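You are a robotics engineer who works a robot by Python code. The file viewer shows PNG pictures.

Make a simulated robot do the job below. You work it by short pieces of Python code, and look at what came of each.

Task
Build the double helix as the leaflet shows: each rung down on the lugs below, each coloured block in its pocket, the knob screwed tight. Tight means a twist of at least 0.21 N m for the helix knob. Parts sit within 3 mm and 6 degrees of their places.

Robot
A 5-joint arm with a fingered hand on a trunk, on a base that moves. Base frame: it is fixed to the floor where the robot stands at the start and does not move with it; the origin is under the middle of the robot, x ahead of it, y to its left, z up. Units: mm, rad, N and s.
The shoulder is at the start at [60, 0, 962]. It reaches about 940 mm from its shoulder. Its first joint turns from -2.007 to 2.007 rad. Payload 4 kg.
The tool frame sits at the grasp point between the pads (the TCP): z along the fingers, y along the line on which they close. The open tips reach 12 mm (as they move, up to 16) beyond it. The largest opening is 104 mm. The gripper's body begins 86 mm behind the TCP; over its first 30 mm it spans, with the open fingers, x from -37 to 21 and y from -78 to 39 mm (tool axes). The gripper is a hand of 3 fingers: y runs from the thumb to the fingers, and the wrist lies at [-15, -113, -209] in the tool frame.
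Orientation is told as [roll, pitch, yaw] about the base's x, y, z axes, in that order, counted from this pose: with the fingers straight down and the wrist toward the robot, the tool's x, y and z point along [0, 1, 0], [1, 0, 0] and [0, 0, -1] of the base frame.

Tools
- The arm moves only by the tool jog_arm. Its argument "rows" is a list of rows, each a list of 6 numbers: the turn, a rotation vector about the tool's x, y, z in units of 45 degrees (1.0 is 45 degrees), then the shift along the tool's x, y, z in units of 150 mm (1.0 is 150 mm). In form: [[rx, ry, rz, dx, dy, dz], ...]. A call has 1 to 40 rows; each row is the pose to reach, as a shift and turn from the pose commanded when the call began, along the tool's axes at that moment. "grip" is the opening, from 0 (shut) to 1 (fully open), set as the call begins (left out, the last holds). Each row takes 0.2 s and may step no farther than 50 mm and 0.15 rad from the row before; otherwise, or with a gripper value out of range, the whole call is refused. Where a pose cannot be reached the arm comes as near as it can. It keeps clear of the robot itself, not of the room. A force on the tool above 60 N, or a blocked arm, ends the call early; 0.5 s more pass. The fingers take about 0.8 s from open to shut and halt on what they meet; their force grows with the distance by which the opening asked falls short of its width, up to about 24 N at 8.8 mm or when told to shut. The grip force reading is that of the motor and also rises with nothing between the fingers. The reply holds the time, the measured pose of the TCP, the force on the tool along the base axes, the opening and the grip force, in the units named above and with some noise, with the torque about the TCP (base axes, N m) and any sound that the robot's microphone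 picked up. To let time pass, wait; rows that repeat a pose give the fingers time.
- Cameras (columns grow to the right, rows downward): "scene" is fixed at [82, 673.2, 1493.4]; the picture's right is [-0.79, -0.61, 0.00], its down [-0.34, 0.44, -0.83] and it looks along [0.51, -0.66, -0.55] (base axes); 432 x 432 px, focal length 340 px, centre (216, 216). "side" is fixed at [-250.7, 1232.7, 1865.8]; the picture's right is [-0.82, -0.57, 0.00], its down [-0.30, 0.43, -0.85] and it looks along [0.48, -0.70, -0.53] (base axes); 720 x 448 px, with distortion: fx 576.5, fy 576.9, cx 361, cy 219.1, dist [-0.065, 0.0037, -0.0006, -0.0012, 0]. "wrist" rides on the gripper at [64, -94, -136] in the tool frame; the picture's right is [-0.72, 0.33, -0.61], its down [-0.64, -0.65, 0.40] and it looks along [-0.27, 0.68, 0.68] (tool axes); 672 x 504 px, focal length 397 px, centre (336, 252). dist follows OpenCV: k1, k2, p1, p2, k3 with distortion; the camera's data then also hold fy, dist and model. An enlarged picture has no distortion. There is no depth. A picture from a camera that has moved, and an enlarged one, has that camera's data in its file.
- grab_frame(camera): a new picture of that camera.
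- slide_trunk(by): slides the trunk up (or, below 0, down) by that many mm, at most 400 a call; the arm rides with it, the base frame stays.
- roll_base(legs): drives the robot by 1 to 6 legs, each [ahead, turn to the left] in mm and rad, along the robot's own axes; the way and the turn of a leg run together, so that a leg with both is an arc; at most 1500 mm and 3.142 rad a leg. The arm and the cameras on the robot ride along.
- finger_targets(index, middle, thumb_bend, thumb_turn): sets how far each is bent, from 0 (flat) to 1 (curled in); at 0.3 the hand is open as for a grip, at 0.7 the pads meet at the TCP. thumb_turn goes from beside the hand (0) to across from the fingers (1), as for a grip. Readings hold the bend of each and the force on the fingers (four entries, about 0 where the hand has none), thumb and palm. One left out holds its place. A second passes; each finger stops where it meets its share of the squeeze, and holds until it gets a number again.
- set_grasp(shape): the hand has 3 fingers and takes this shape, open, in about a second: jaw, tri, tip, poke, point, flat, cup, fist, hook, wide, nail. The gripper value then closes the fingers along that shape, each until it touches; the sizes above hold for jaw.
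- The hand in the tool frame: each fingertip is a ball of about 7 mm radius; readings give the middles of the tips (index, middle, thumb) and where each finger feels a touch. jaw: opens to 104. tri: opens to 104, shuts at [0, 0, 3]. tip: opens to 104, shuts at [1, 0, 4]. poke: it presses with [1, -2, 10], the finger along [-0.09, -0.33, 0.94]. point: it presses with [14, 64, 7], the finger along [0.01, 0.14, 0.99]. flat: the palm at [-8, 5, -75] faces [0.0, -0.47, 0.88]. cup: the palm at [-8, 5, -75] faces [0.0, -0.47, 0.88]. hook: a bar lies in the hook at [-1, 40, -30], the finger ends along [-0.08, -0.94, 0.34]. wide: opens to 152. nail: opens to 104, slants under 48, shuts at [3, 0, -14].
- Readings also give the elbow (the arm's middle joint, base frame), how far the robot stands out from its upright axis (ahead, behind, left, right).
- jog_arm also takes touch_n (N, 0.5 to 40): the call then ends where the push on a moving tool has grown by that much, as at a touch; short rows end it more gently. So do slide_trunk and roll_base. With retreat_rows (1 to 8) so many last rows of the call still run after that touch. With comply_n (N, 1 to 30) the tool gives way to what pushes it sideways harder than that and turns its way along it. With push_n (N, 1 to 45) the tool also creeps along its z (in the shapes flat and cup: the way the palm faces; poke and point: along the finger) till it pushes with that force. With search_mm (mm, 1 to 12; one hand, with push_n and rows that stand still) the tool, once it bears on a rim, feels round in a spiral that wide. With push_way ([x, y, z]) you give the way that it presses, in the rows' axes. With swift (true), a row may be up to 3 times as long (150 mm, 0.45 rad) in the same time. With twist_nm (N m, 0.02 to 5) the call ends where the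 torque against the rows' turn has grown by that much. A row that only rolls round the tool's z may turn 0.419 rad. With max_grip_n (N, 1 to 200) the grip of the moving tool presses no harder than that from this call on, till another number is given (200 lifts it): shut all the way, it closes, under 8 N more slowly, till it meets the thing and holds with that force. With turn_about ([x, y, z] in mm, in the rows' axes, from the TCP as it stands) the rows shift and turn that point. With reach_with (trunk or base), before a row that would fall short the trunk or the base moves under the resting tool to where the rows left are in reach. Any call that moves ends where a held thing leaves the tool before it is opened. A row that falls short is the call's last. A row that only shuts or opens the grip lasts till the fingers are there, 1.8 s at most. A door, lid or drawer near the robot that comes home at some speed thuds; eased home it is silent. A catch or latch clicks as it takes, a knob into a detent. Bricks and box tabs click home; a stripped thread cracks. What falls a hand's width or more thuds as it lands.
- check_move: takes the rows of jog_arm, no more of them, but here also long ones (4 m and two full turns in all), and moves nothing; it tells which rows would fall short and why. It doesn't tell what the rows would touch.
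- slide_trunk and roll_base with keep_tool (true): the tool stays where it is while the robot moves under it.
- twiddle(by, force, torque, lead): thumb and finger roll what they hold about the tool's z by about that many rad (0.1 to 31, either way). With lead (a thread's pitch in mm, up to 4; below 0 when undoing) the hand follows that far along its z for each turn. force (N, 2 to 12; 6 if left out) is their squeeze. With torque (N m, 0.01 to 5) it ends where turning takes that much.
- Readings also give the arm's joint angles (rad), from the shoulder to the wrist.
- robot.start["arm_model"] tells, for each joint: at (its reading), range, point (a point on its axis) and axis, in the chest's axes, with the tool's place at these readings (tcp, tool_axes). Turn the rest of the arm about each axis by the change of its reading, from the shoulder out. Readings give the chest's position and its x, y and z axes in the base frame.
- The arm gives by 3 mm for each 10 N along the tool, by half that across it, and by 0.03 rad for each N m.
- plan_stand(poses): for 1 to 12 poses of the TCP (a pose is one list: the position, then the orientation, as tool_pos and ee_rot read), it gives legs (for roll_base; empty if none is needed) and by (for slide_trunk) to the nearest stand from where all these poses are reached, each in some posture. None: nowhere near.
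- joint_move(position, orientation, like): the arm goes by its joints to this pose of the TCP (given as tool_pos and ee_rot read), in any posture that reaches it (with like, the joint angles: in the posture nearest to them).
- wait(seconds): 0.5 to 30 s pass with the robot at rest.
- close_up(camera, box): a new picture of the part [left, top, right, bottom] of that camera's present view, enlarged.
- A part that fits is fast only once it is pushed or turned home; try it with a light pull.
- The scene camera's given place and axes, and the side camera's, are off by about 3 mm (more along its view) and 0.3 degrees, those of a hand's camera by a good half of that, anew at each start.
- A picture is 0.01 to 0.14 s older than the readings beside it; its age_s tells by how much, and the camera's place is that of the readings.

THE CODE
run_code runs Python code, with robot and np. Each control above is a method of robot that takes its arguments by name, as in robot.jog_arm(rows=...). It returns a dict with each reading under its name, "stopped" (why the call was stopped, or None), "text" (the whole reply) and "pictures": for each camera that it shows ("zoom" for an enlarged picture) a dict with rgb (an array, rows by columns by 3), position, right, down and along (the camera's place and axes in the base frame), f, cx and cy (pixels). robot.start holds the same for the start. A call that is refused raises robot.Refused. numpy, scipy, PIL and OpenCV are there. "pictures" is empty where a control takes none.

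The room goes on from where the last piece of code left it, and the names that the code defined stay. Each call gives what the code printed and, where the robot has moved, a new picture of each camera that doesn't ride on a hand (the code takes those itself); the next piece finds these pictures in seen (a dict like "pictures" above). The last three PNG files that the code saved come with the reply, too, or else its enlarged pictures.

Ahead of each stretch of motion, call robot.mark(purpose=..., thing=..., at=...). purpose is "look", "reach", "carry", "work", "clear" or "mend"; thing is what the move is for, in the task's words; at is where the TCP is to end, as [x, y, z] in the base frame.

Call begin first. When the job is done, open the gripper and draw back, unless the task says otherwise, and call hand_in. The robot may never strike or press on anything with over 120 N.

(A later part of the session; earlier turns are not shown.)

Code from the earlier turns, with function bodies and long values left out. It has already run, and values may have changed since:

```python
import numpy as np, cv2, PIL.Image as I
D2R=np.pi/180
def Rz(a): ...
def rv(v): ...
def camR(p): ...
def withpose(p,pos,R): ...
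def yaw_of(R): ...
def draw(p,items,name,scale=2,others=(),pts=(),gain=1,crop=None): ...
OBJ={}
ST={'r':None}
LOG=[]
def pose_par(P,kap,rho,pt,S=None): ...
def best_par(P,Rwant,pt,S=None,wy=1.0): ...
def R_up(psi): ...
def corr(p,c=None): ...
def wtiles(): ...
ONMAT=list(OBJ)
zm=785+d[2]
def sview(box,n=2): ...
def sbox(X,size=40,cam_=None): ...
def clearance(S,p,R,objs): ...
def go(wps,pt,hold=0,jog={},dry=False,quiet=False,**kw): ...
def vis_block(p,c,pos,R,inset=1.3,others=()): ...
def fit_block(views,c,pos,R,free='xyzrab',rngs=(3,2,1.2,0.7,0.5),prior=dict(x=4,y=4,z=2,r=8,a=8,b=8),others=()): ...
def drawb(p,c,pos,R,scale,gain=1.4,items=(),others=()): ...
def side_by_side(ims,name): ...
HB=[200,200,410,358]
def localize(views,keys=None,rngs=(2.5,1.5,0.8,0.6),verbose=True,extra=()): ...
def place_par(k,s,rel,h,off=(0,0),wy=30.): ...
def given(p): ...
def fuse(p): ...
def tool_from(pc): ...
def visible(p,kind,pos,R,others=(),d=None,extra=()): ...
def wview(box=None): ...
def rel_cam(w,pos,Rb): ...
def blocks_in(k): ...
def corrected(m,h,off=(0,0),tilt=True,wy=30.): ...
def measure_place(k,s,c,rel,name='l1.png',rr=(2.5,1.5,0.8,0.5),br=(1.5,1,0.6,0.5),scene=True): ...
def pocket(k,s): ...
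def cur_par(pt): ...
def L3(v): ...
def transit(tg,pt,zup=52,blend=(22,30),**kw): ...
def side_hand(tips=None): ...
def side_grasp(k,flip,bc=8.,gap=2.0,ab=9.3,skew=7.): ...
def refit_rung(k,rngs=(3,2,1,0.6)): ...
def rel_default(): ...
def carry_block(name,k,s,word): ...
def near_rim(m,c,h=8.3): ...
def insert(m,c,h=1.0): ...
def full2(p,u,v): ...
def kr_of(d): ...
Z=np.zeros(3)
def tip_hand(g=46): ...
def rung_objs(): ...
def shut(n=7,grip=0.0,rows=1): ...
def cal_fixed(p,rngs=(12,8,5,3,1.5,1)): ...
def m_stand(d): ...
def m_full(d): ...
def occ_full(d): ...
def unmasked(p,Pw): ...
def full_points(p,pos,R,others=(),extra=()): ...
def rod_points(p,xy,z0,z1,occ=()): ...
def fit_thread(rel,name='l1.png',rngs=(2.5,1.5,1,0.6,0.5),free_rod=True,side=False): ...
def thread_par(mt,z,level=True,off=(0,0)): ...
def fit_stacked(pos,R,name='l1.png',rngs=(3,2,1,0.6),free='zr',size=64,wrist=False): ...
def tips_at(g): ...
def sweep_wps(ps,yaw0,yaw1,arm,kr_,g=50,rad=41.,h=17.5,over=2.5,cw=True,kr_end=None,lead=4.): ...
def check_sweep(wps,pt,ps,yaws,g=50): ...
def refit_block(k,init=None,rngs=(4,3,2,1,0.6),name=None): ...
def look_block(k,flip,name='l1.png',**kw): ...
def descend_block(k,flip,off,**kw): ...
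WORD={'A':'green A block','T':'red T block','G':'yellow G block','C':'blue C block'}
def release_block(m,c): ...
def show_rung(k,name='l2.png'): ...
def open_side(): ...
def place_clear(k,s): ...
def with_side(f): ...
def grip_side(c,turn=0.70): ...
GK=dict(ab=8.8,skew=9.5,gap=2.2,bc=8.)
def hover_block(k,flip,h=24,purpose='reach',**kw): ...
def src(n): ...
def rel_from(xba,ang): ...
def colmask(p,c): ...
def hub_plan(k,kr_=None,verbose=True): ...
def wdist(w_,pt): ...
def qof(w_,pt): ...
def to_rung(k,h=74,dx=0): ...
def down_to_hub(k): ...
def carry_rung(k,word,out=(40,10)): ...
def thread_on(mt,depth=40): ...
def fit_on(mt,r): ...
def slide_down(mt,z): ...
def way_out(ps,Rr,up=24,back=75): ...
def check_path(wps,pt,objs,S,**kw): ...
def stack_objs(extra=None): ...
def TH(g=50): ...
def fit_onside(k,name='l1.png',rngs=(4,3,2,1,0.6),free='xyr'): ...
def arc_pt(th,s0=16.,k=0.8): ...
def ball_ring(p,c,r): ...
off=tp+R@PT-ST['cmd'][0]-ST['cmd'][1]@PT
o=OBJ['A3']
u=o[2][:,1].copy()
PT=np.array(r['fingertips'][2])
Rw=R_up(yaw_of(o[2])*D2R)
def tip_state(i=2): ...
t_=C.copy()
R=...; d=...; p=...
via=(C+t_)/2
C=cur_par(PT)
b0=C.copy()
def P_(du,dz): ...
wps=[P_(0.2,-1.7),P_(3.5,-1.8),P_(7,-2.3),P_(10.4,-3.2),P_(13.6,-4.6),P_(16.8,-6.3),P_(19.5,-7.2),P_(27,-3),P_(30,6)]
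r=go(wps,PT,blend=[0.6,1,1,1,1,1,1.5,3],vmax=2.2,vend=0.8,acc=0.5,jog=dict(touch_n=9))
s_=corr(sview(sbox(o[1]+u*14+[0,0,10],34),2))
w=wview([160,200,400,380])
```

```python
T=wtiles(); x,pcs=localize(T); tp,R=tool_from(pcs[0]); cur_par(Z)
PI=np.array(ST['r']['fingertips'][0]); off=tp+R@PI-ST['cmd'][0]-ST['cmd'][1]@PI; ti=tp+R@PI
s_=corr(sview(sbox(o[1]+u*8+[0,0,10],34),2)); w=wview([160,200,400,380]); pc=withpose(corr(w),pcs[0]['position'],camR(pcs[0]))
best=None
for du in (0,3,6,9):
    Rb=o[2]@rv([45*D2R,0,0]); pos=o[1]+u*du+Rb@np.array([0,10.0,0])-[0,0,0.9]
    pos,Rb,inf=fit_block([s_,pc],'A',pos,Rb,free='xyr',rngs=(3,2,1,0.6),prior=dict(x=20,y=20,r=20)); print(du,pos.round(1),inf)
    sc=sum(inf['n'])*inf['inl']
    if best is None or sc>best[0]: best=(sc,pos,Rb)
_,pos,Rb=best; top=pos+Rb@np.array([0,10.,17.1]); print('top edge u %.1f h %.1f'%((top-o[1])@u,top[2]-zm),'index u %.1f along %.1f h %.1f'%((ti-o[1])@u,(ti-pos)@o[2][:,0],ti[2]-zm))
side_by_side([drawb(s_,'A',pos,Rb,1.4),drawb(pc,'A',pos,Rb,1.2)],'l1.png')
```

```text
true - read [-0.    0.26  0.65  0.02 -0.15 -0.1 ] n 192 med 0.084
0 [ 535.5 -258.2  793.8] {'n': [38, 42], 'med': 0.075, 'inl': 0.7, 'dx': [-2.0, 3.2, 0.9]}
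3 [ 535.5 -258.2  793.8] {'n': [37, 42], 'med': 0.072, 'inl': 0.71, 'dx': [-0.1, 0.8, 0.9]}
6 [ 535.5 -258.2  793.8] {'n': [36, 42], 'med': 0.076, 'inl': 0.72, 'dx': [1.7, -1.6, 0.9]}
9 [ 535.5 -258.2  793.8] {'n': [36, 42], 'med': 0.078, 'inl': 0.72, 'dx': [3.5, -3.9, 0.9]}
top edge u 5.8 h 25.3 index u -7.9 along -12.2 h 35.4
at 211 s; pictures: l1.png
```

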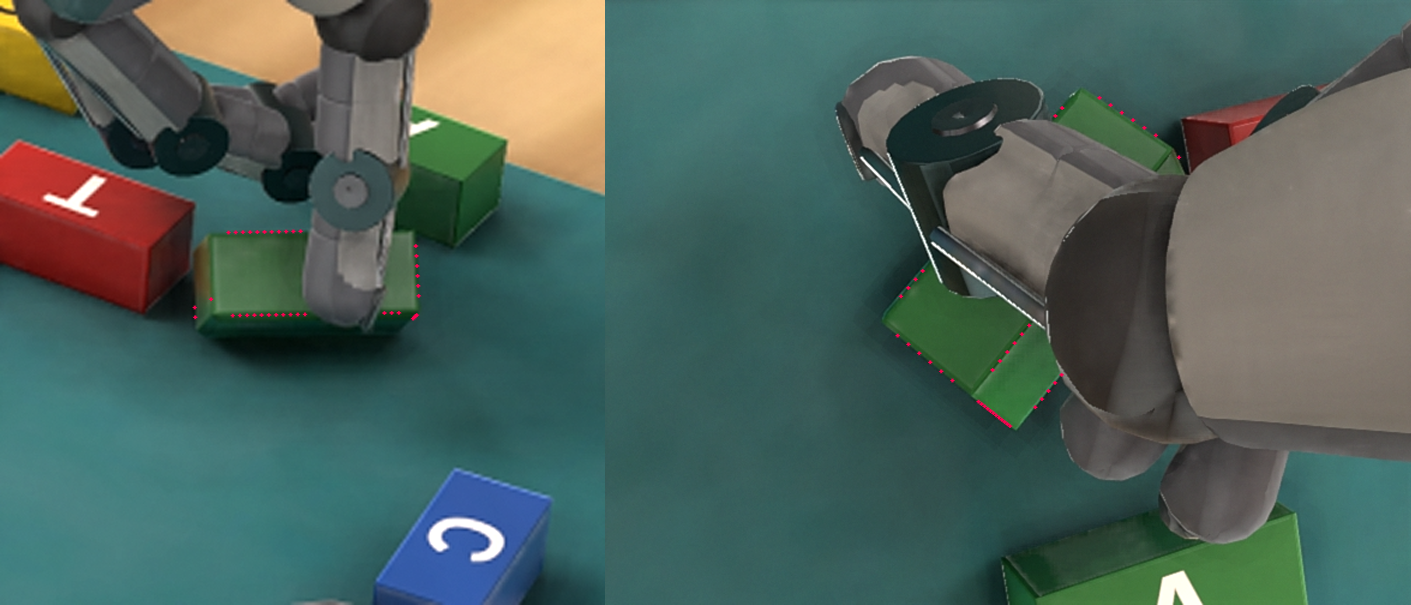

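```python
b0=cur_par(PI)
wps=[P_(1.5,-8),P_(11.5,-7.2),P_(12.5,0)]
ok=True
for w_ in wps:
    p,R,_=pose_par(w_[:3]+off,w_[3],w_[4],PI); d=rung_objs(); d.pop('A3'); c=clearance(side_hand(),p,R,d); print(c); ok&=min(v[0] for v in c.values())>3
assert ok
r=go(wps,PI,blend=[3,2],vmax=4,vend=1.5,acc=1.5,jog=dict(touch_n=5))
s_=corr(sview(sbox(o[1]+u*14+[0,0,10],34),2)); w=wview([160,200,400,380])
side_by_side([draw(s_,[],None,1.4,gain=1.3),draw(corr(w),[],None,1.2,gain=1.3)],'l1.png')
```

```text
{'T3': (12.6, 27), 'A2': (16.0, 20), 'C3': (35.7, 40)}
{'T3': (15.2, 28), 'A2': (22.8, 20), 'C3': (26.8, 40)}
{'T3': (22.0, 27), 'A2': (28.0, 20), 'C3': (28.5, 40)}
t 213.3 tcp [ 536.3 -274.4  820.2] F [-0.1, -0.7, 0.7] pt [ 530.9 -271.1  823.4] ff [0.1, 0.0, 0.1, 0.0, 0.0, 0.1] tips [[5.6, -1.6, -4.1], [-10.5, 0.7, -8.0], [48.6, 11.3, -6.2]] | stopped: None | ["joints allow a turn about the tool's z of: [0.0, 0.0]"]
   off aim [ 0.14 -0.58  0.6 ] meas-cmd [ 0.07 -0.5   0.64] joints [ 1.  -2.6  2.5 -3.2 -2.6] last dq [ -1. -12.   5.   7.  -0.]
Traceback (most recent call last):
  File "code125", line 8, in <module>
    s_=corr(sview(sbox(o[1]+u*14+[0,0,10],34),2)); w=wview([160,200,400,380])
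                  ~~~~^^^^^^^^^^^^^^^^^^^^^^^
  File "code22", line 6, in sbox
    u,v=proj(sc,X); u=int(np.clip(round(u-size/2),0,432-size)); v=int(np.clip(round(v-size/2),0,432-size)); return [u,v,u+size,v+size]
        ~~~~^^^^^^
TypeError: 'float' object is not subscriptable
at 213 s; pictures: scene, side
```

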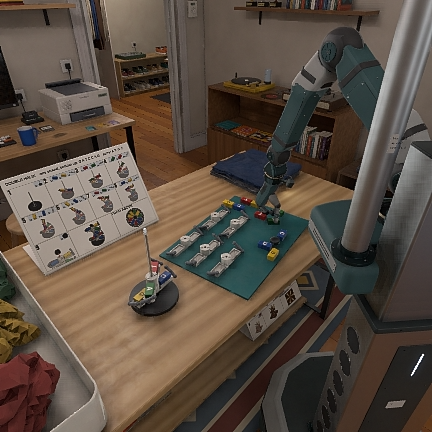

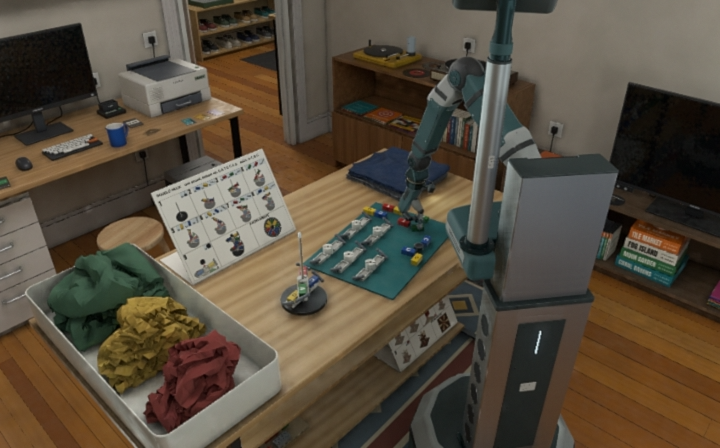

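```python
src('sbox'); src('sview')
sc=robot.start['pictures']['scene']
s_=corr(sview(sbox(o[1]+u*14+[0,0,10],34),2)); w=wview([160,200,400,380])
side_by_side([draw(s_,[],None,1.4,gain=1.3),draw(corr(w),[],None,1.2,gain=1.3)],'l1.png')
```

```text
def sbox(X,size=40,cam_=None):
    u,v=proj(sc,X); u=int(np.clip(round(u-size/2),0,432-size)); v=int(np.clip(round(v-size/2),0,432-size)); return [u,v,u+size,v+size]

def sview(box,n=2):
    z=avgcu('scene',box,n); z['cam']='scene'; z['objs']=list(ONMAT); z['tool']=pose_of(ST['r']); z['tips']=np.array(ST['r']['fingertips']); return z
at 213 s; pictures: l1.png
```

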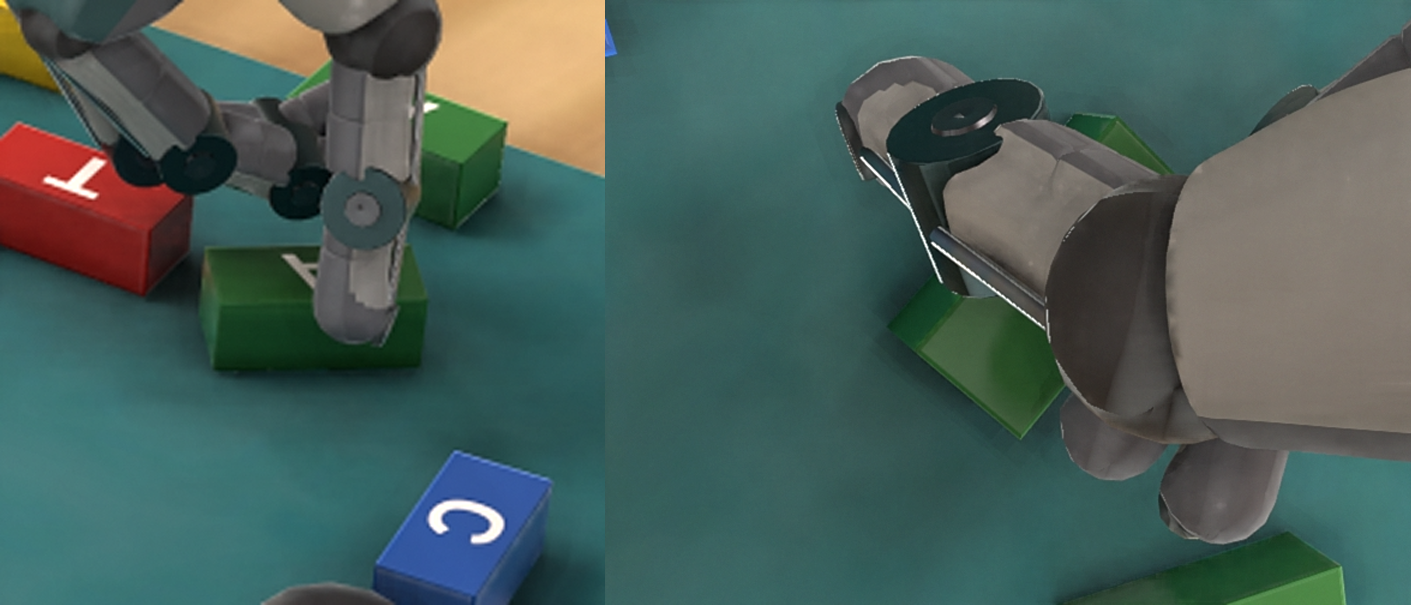

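```python
OBJ['A3'][0]='block'; refit_block('A3',init=(o[1]+u*14.5,o[2])); refit_block('A2'); refit_block('T3')
def pick_clear(k,flip):
    P,R,pt=side_grasp(k,flip,**GK); c=clearance(side_hand(),P-R@pt,R,rung_objs()); tg,_=best_par(P,R,pt); print(k,flip,c,'rho %.0f'%np.degrees(tg[4])); return c
for k,f in (('A2',0),('A3',1),('A3',0),('T2',0),('T3',0)): pick_clear(k,f)
place_clear('R6',-1); place_clear('R6',1)
```

```text
A3 [ 532.6 -254.7  787.7] 39.1 {'n': [104], 'med': 0.165, 'inl': 0.91, 'dx': [-0.4, 0.7, 1.3]}
A2 [ 549.5 -318.5  787.7] -0.7 {'n': [54], 'med': 0.048, 'inl': 0.86, 'dx': [0.2, -2.0, -1.4]}
T3 [ 589.1 -257.8  787.7] 1.9 {'n': [112], 'med': 0.111, 'inl': 0.92, 'dx': [-2.2, 3.1, -0.8]}
A2 0 {'A2': (1.7, 41), 'T3': (23.5, 40), 'G1': (27.7, 17)} rho -18
A3 1 {'A3': (1.7, 41), 'C3': (12.5, 29), 'T3': (20.7, 41)} rho 135
A3 0 {'T3': (-4.3, 11), 'A3': (1.7, 41), 'A2': (10.5, 20)} rho -48
T2 0 {'T2': (1.7, 41), 'G1': (8.2, 0), 'C1': (17.0, 40)} rho -14
T3 0 {'G1': (0.5, 31), 'T3': (1.7, 41), 'A2': (9.1, 20)} rho -12
at the pocket {'T3': (18.5, 14), 'R7': (33.8, 40), 'A3': (37.9, 35)} [-0.66  0.84  1.86  0.48  1.49]
at the pocket {'R3': (8.3, 16), 'R7': (15.3, 33), 'R4': (34.2, 34)} [-0.94  0.93  1.64  0.53 -1.37]
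at 213 s; pictures: 1930_zoom.png, 1931_zoom.png, 1932_zoom.png
```

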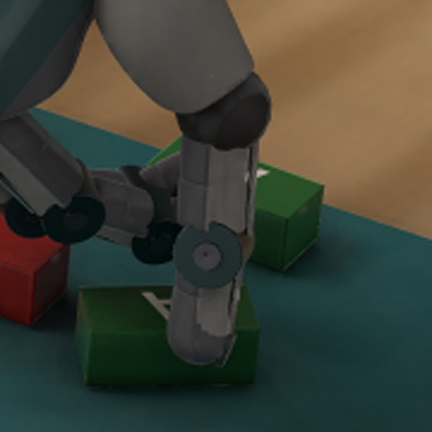

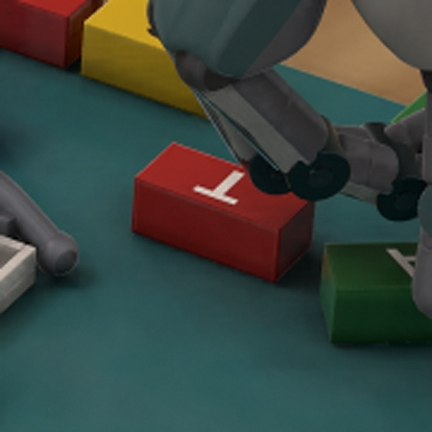

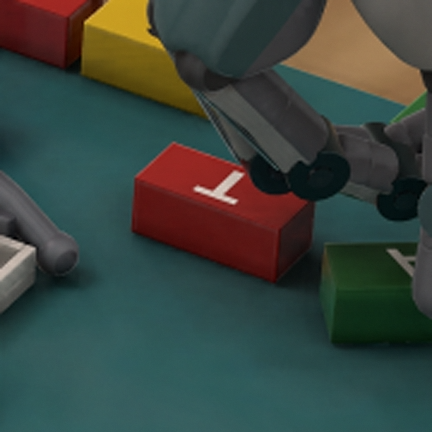

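```python
s_=corr(sview(sbox(OBJ['T3'][1]+[0,0,8],24),3))
side_by_side([drawb(s_,'T',OBJ['T3'][1],OBJ['T3'][2],1.8),drawb(s_,'T',np.array([591.3,-260.9,zm]),Rz(2.7*D2R),1.8)],'l1.png')
s_=corr(sview(sbox(OBJ['A2'][1]+[0,0,8],24),3))
side_by_side([drawb(s_,'A',OBJ['A2'][1],OBJ['A2'][2],1.8),drawb(s_,'A',np.array([549.3,-316.5,zm]),Rz(0.7*D2R),1.8)],'l2.png')
```

```text
at 213 s; pictures: l1.png, l2.png
```

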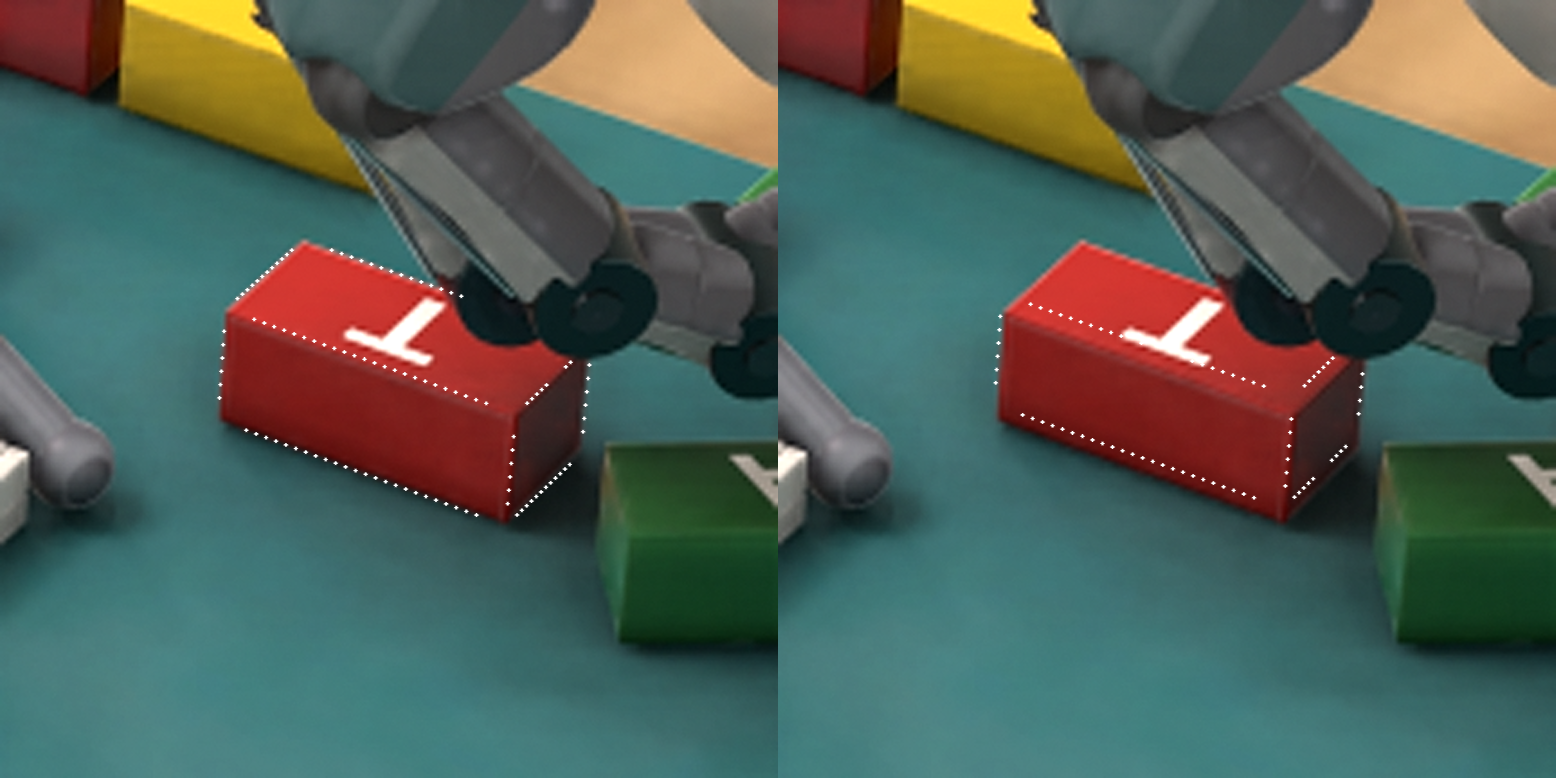

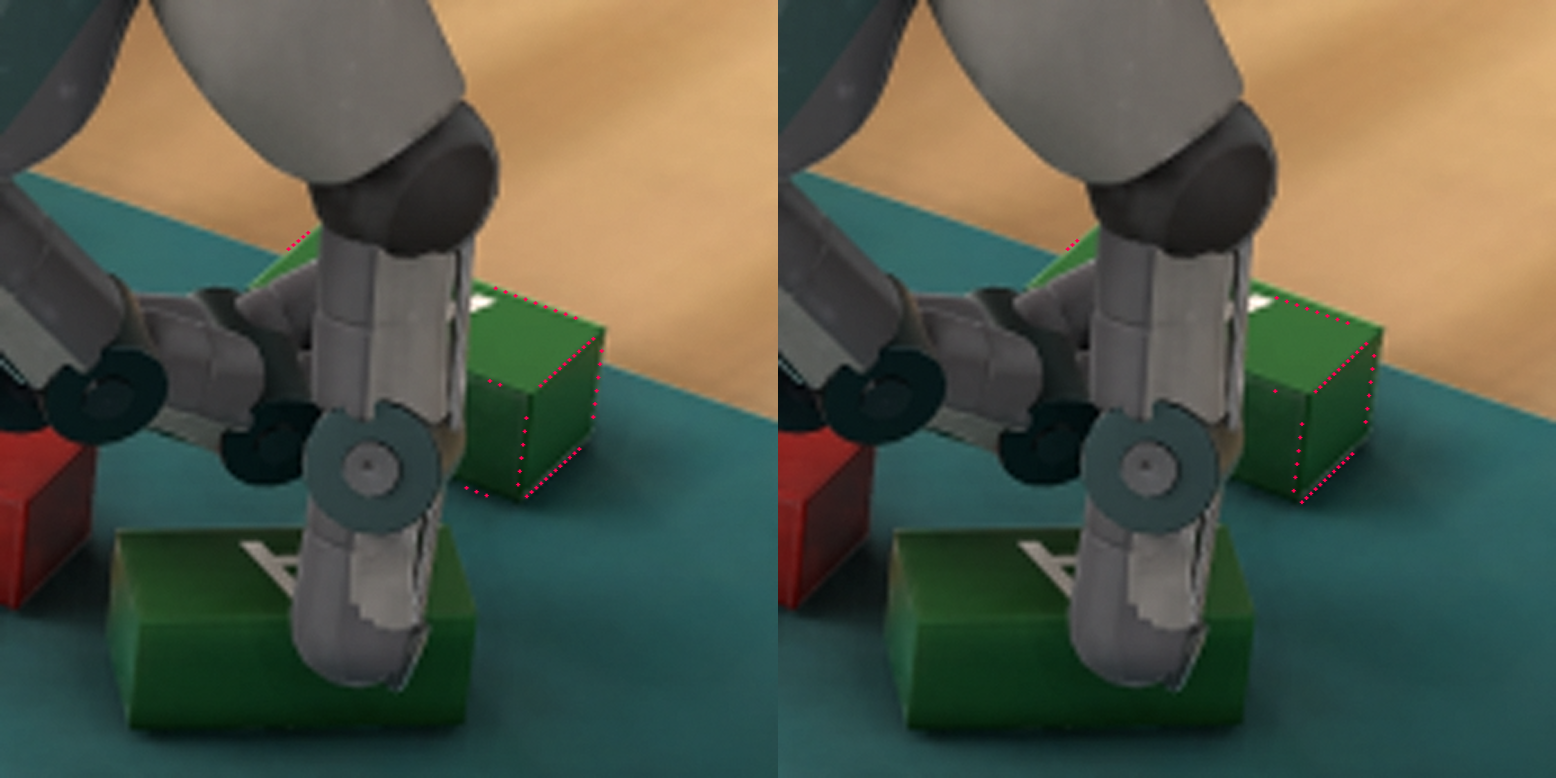

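```python
def hover_block(k,flip,h=24,purpose='reach',zup=58,**kw):
    P,R,pt=side_grasp(k,flip,**kw); c=clearance(side_hand(),P-R@pt,R,rung_objs()); print('plan',c)
    assert all(v[0]>2.5 for j,v in c.items() if j!=k)
    tg,err=best_par(P+[0,0,h],R,pt); robot.mark(purpose=purpose,thing=WORD[k[0]],at=L3(P-R@pt))
    cur=cur_par(pt); a=cur.copy(); a[2]=max(cur[2],zm+zup); b=tg.copy(); b[2]=max(zm+zup,tg[2]+1); wps=[a,b,tg] if a[2]>cur[2]+1 else [b,tg]
    bl=[min(22,zup-20),30][-(len(wps)-1):]
    r=go(wps,pt,blend=bl); return look_block(k,flip,**kw)
off=hover_block('A2',0,zup=38,**GK)
```

```text
plan {'A2': (1.7, 41), 'T3': (23.5, 40), 'G1': (27.7, 17)}
t 215.9 tcp [ 535.8 -344.1  821.3] F [0.2, 0.4, -0.7] pt [ 548.5 -319.3  812.5] ff [0.0, 0.1, 0.0, 0.1, 0.0, 0.0] tips [[5.6, -1.6, -4.1], [-10.5, 0.7, -8.0], [48.6, 11.3, -6.2]] | stopped: None | ["joints allow a turn about the tool's z of: [0.0, 0.0]"]
   off aim [-1.04 -0.82  0.83] meas-cmd [-1.23 -0.52  0.88] joints [ 2.3 -5.1  7.1 -4.9 -0.2] last dq [ 12.  35. -25.  -0.  47.]
A2 [ 549.3 -318.6  787.7] 0.2 {'n': [113], 'med': 0.109, 'inl': 0.92, 'dx': [-0.1, -0.1, 0.8]}
true - read [ 0.36  0.43 -0.6   0.05  0.05 -0.2 ] n 135 med 0.094
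true-cmd [-0.63 -0.04  0.69] {'A2': (1.7, 41), 'T3': (23.7, 40), 'G1': (27.2, 17)}
at 216 s; pictures: scene, side, l1.png
```

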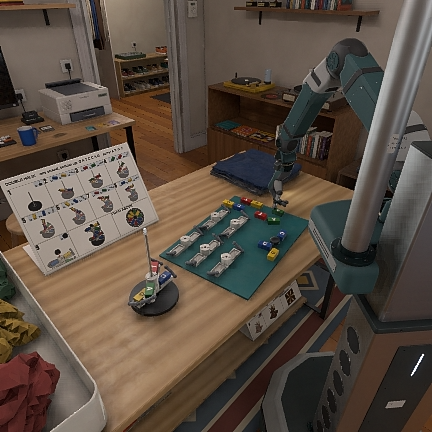

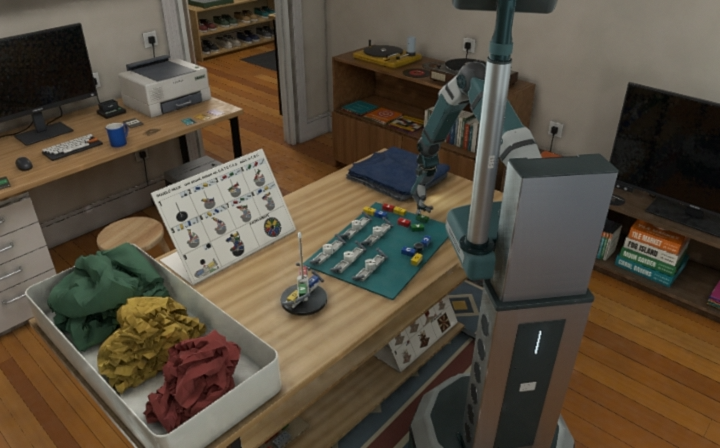

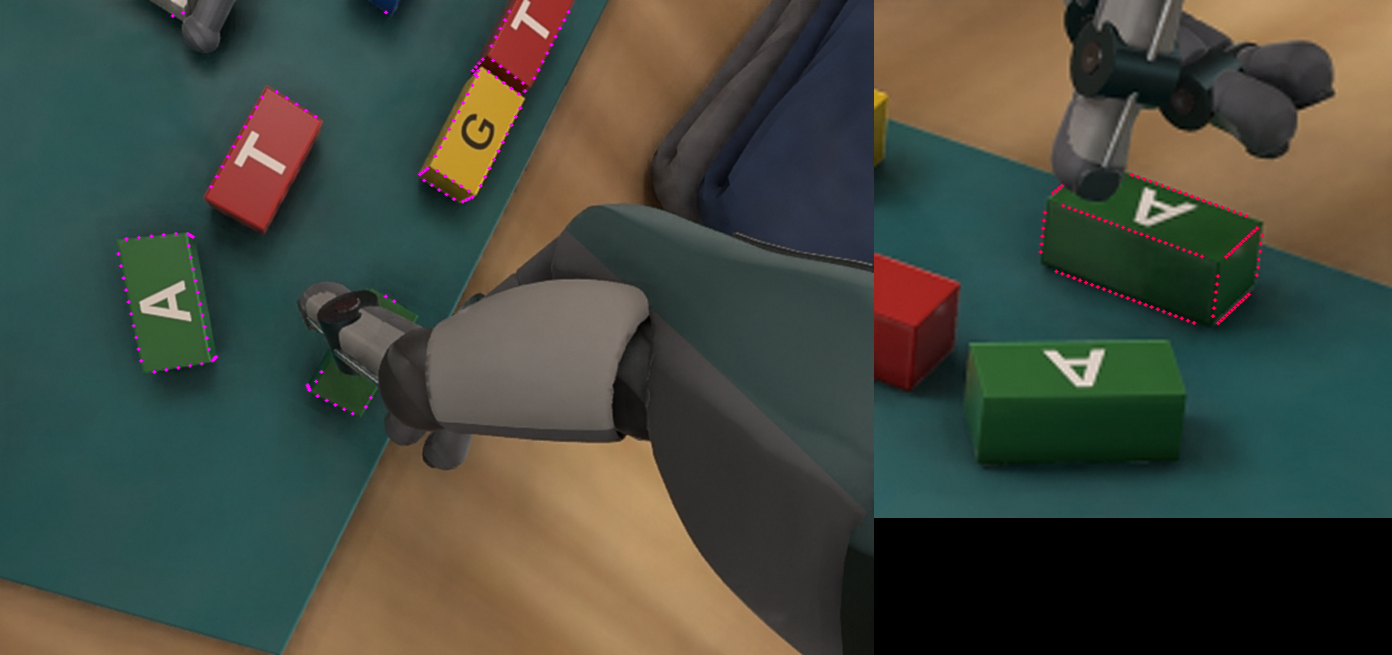

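```python
GK=dict(ab=8.8,skew=9.5,gap=1.9,bc=8)
r=descend_block('A2',0,off,**GK)
if not r['stopped']:
    r=grip_side('A',0.71); print(r['bend'])
side_by_side([draw(corr(wview(HB)),[],None,1)],'l1.png')
```

```text
t 217.3 tcp [ 537.1 -344.8  796.2] F [0.2, -0.1, 0.4] pt [ 549.3 -320.1  787.4] ff [0.1, 0.1, 0.1, 0.0, 0.1, 0.0] tips [[5.6, -1.6, -4.1], [-10.5, 0.7, -8.0], [48.6, 11.3, -6.2]] | stopped: None | ["joints allow a turn about the tool's z of: [0.0, 0.0]"]
   off aim [-0.51 -1.53  0.03] meas-cmd [-0.47 -1.43 -0.  ] joints [  3.1  -3.1   6.1 -10.   -2.1] last dq [ -0.  40. -14. -25.  -1.]
t 218.4 tcp [ 536.2 -344.3  796.9] F [-0.7, -0.17, 1.94] ff [10.6, 0.1, 0.0, 0.0, 10.3, 0.0] tips [[6.0, -0.6, -3.2], [-10.5, 0.7, -8.0], [40.4, 7.2, -3.9]] | stopped: None | ['touch: [[9.8, -1.3, -0.5], -, [31.8, -0.4, -11.7]]']
[0.74, 0.76, 0.75, 0.77]
at 218 s; pictures: scene, side, l1.png
```

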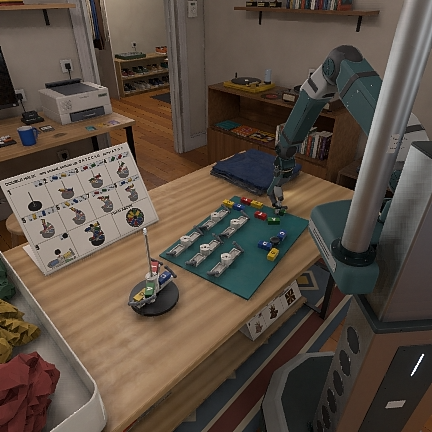

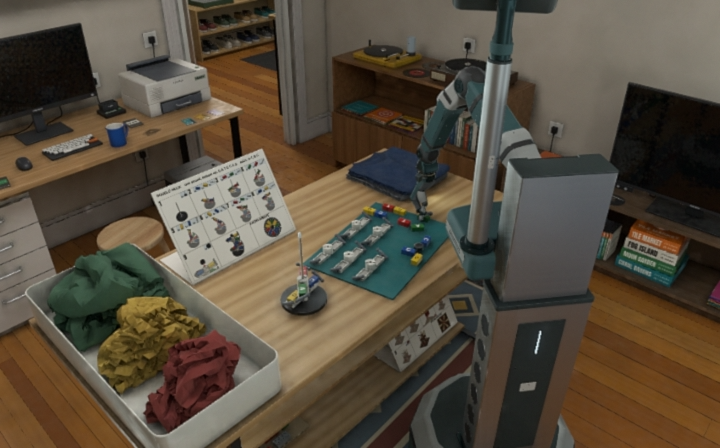

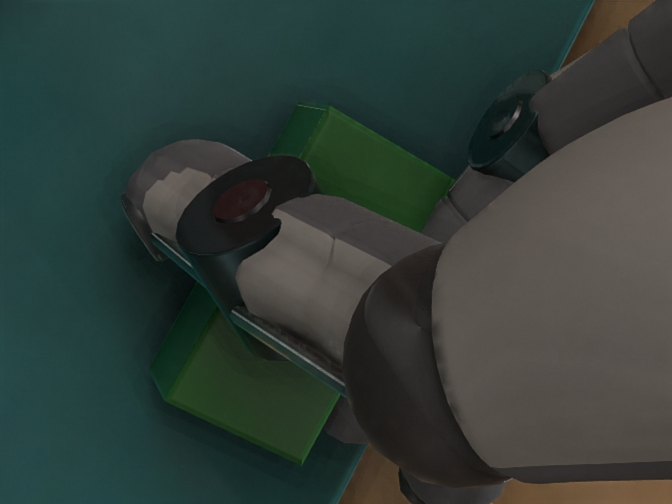

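```python
m=carry_block('A2','R6',-1,WORD['A'])
```

```text
gripped at [21.8  6.4  9.3] {'n': [50], 'med': 0.023, 'inl': 0.85, 'dx': [0.1, -2.3, 2.8]}
tilt left [-0.5  0.1 -0. ] rho 88.0
t 221.0 tcp [ 571.4 -251.7  853.4] F [0.1, -0.2, 1.6] pt [ 592.9 -246.   843.6] ff [9.7, 0.0, 0.1, 0.1, 10.2, 0.0] tips [[5.6, -1.2, -3.3], [-8.8, 2.0, -8.9], [37.6, -0.7, -5.8]] | stopped: stopped in row 11: the held thing left the tool; the commanded pose is now the measured one | ['touch: [[9.3, -3.0, -2.3], -, [29.8, -3.9, -9.7]]', "joints allow a turn about the tool's z of: [0.0, 0.0]", 'stopped in row 11: the held thing left the tool; the commanded pose is now the measured one']
   off aim [-36.29 -58.22  38.41] meas-cmd [0.64 1.34 0.6 ] joints [-3.2 -1.2 -0.2  1.3  2.6] last dq [ -1.  58. -17. -41.   4.]
scene: rung moved [ 0.01 -0.    0.  ] block height vs wrist fit {'n': [80], 'med': 0.156, 'inl': 0.85, 'dx': [-0.5]}
block in pocket frame: along 55.09 across -39.96 up 51.04 yaw 41.4 roll 7.2 pitch -1.9 | hand [22.6  3.   9.3] [15.1 -7.9  0.5] [63] 0.027 | rung {'n': 22, 'med': 0.022, 'inl': 1.0, 'dx': array([-0.01, -0.  ,  0.01,  0.04]), 'hub': array([0.65, 1.38])}
at 221 s; pictures: scene, side, l1.png
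```

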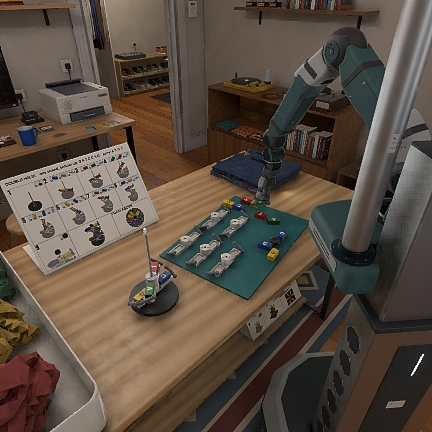

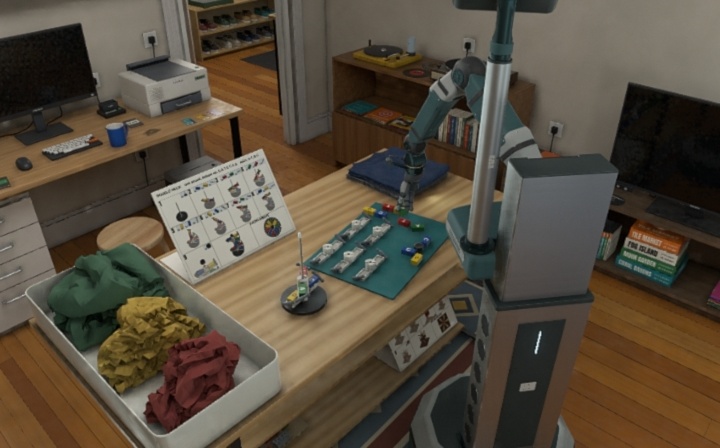

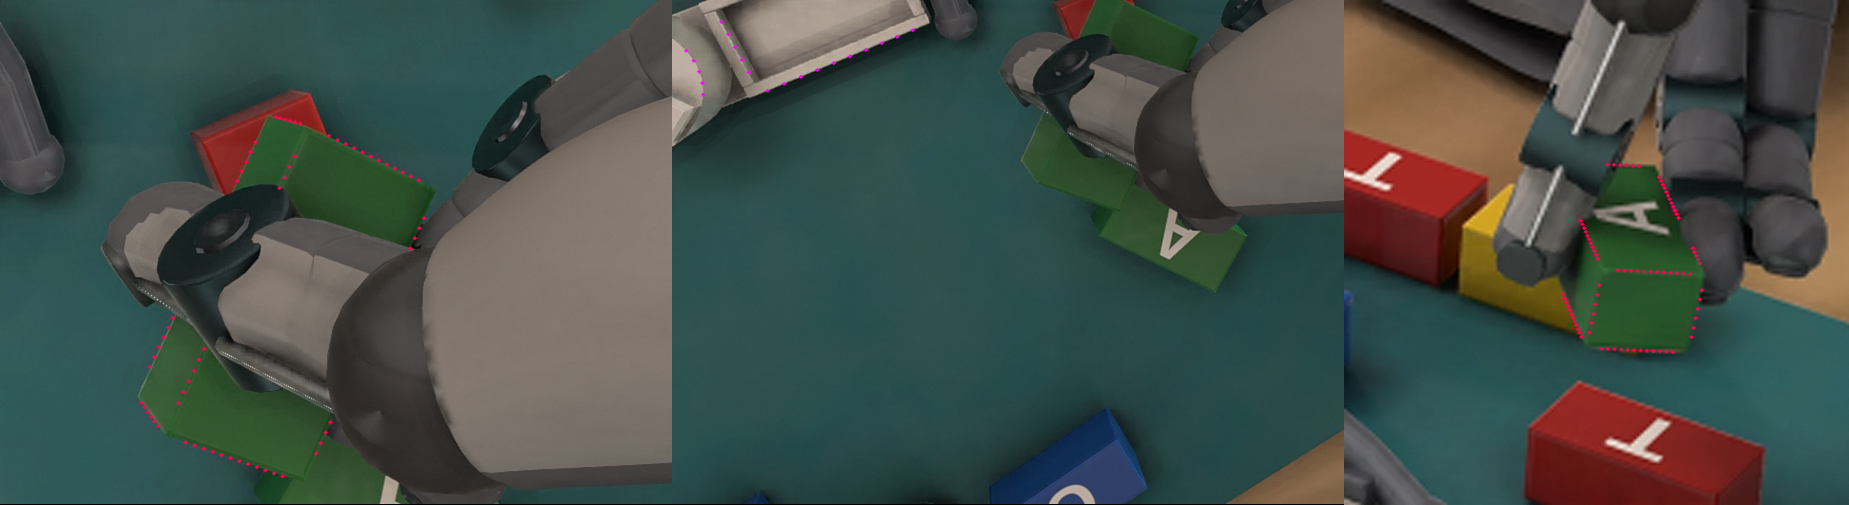

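```python
def to_pocket(k,s,c,rel,h=13,zup=56):
    hv,e=place_par(k,s,rel,h); print('tilt left',e.round(1),'kap, rho',np.degrees(hv[3:]).round())
    p,R,_=pose_par(hv[:3]-[0,0,h-2],hv[3],hv[4],rel[0]); d=rung_objs(); d.pop(k); print(clearance(side_hand(),p,R,d))
    b=hv.copy(); b[2]=zm+zup-4
    r=go([b,hv],rel[0],blend=22)
    return measure_place(k,s,c,rel,br=(3,2,1.2,0.7,0.5))
m=to_pocket('R6',-1,'A',m['rel'])
```

```text
tilt left [-2.1  0.5 -0. ] kap, rho [-8. 92.]
{'T3': (18.8, 14), 'A3': (39.6, 35), 'R7': (44.9, 40)}
t 222.8 tcp [ 593.9 -207.2  852.5] F [-0.9, 0.0, -0.6] pt [ 615.7 -209.2  841.1] ff [0.0, 0.0, 0.1, 0.0, 0.1, 0.0] tips [[4.7, -1.0, -2.2], [-8.8, 2.0, -8.9], [35.9, -7.9, -8.8]] | stopped: stopped in row 7: the held thing left the tool; the commanded pose is now the measured one | ["joints allow a turn about the tool's z of: [0.0, 0.0]", 'stopped in row 7: the held thing left the tool; the commanded pose is now the measured one']
   off aim [-13.56 -21.49  35.9 ] meas-cmd [ 0.01 -1.8  -0.58] joints [ 3.9  2.1 -1.9 -0.2 -3.7] last dq [ -2.  52. -16. -35.   8.]
scene: rung moved [0.46 0.1  0.46] block height vs wrist fit None
block in pocket frame: along 20.77 across -15.28 up 50.82 yaw 13.5 roll 3.2 pitch -3.2 | hand [22.9  3.   8.4] [15.1 -7.9  0.5] [] 0.0 | rung {'n': 113, 'med': 0.031, 'inl': 0.99, 'dx': array([-0.25,  0.44, -1.29,  0.17]), 'hub': array([ 0.22, -0.8 ])}
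at 223 s; pictures: scene, side, l1.png
```

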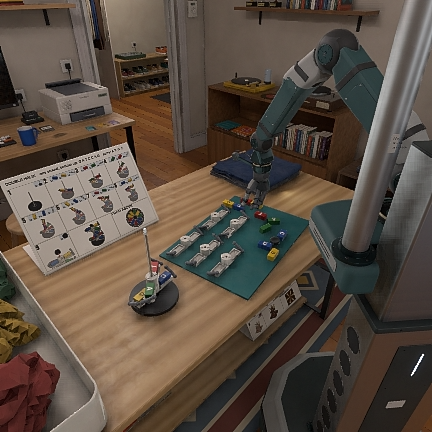

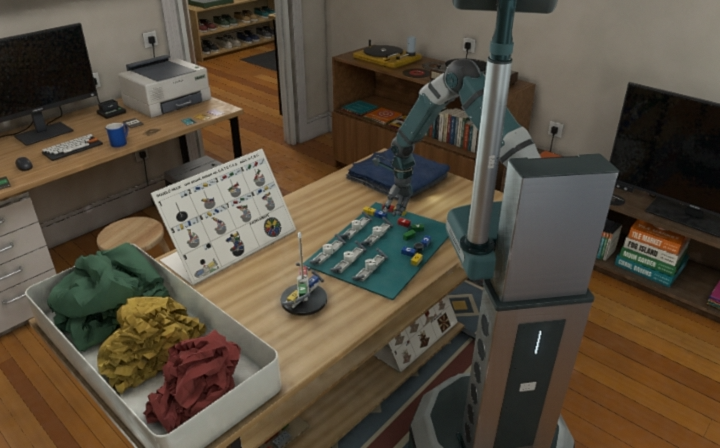

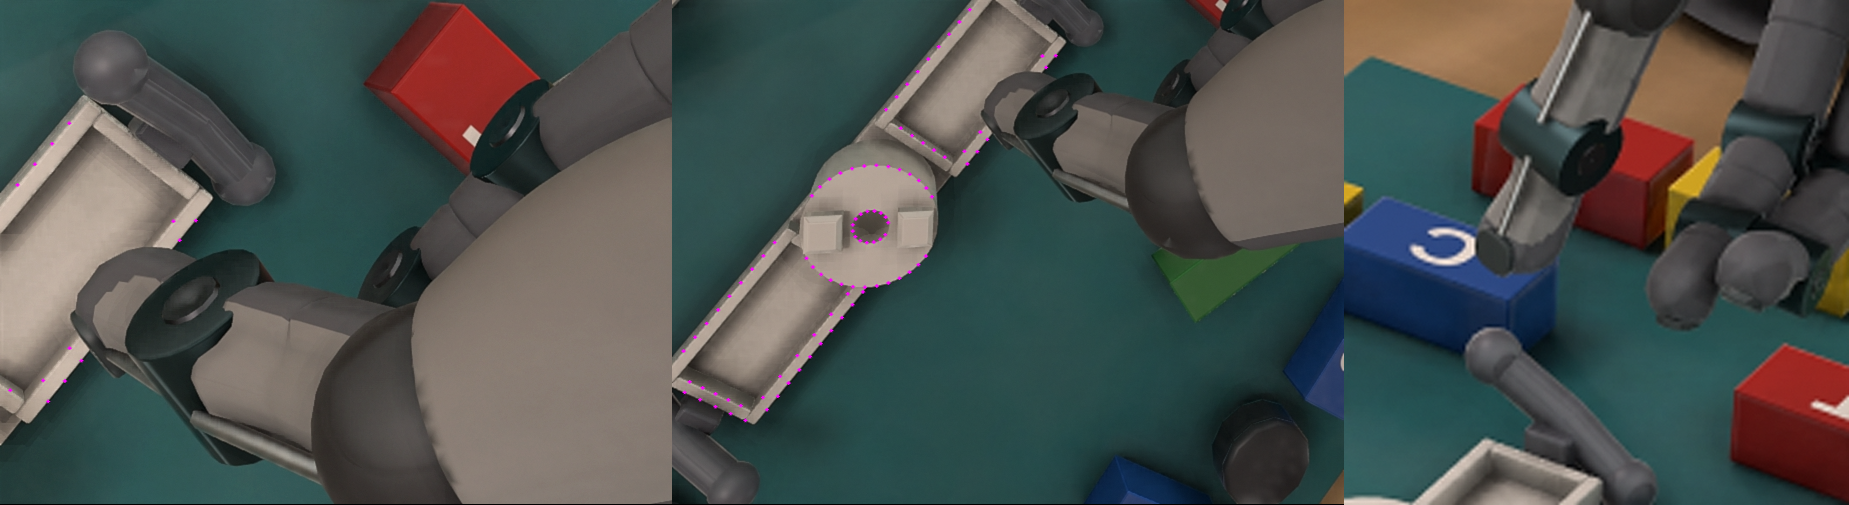

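```python
print(ST['r']['text'])
s_=corr(sview(sbox(np.array([520,-215,zm]),70),2)); I.fromarray(draw(s_,[OBJ[j] for j in ONMAT],None,2.2,gain=1.2)).save('l1.png')
w=corr(wview()); I.fromarray(draw(w,[OBJ[j] for j in ONMAT],None,1.5)).save('l2.png')
for L in LOG[-60:]:
    if L.get('shape')=='fingers' and max(L['finger_forces'] if 'finger_forces' in L else [0])>1: print(L['t'],L['bend'],L.get('finger_forces'))
print(list(LOG[-1].keys()))
```

```text
t: 222.8
tool_pos: [593.9, -207.2, 852.5]
ee_rot: [-0.116, 0.668, -1.609]
ft_force: [-0.9, 0.0, -0.6]
wrist_torque: [0.01, -0.02, 0.02]
opening: 17.0
grip_force: 0.1
shape: fingers
bend: [0.74, 0.76, 0.66, 0.77]
finger forces: [0.0, 0.0, 0.1, 0.0, 0.1, 0.0]
fingertips: [[4.7, -2.1, -1.2], [-8.8, -3.8, -8.3], [35.9, -11.6, -2.3]]
joint angles: [-0.599, 0.744, 0.0, 1.852, 0.0, 0.641, 1.3]
elbow: [394.7, -197.7, 1369.6]
joints allow a turn about the tool's z of: [0.0, 0.0]
trunk travel left (down, up): [-659.0, 331.0]
robot x, y, heading: [102.2, -91.4, -0.838]
stands out: [509.0, 286.0, 365.0, 326.0]
chest position: [101.2, -91.0, 1147.3]
chest axes: [[0.6696, -0.7427, 0.0013], [0.7427, 0.6696, 0.0015], [-0.002, -0.0001, 1.0]]
stopped in row 7: the held thing left the tool; the commanded pose is now the measured one
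['stopped', 't', 'tool_pos', 'ee_rot', 'ft_force', 'wrist_torque', 'opening', 'grip_force', 'shape', 'bend', 'finger forces', 'fingertips', 'joint angles', 'elbow', "joints allow a turn about the tool's z of", 'trunk travel left (down, up)', 'robot x, y, heading', 'stands out', 'chest position', 'chest axes', 'stopped in row 7']
at 223 s; pictures: l1.png, l2.png
```

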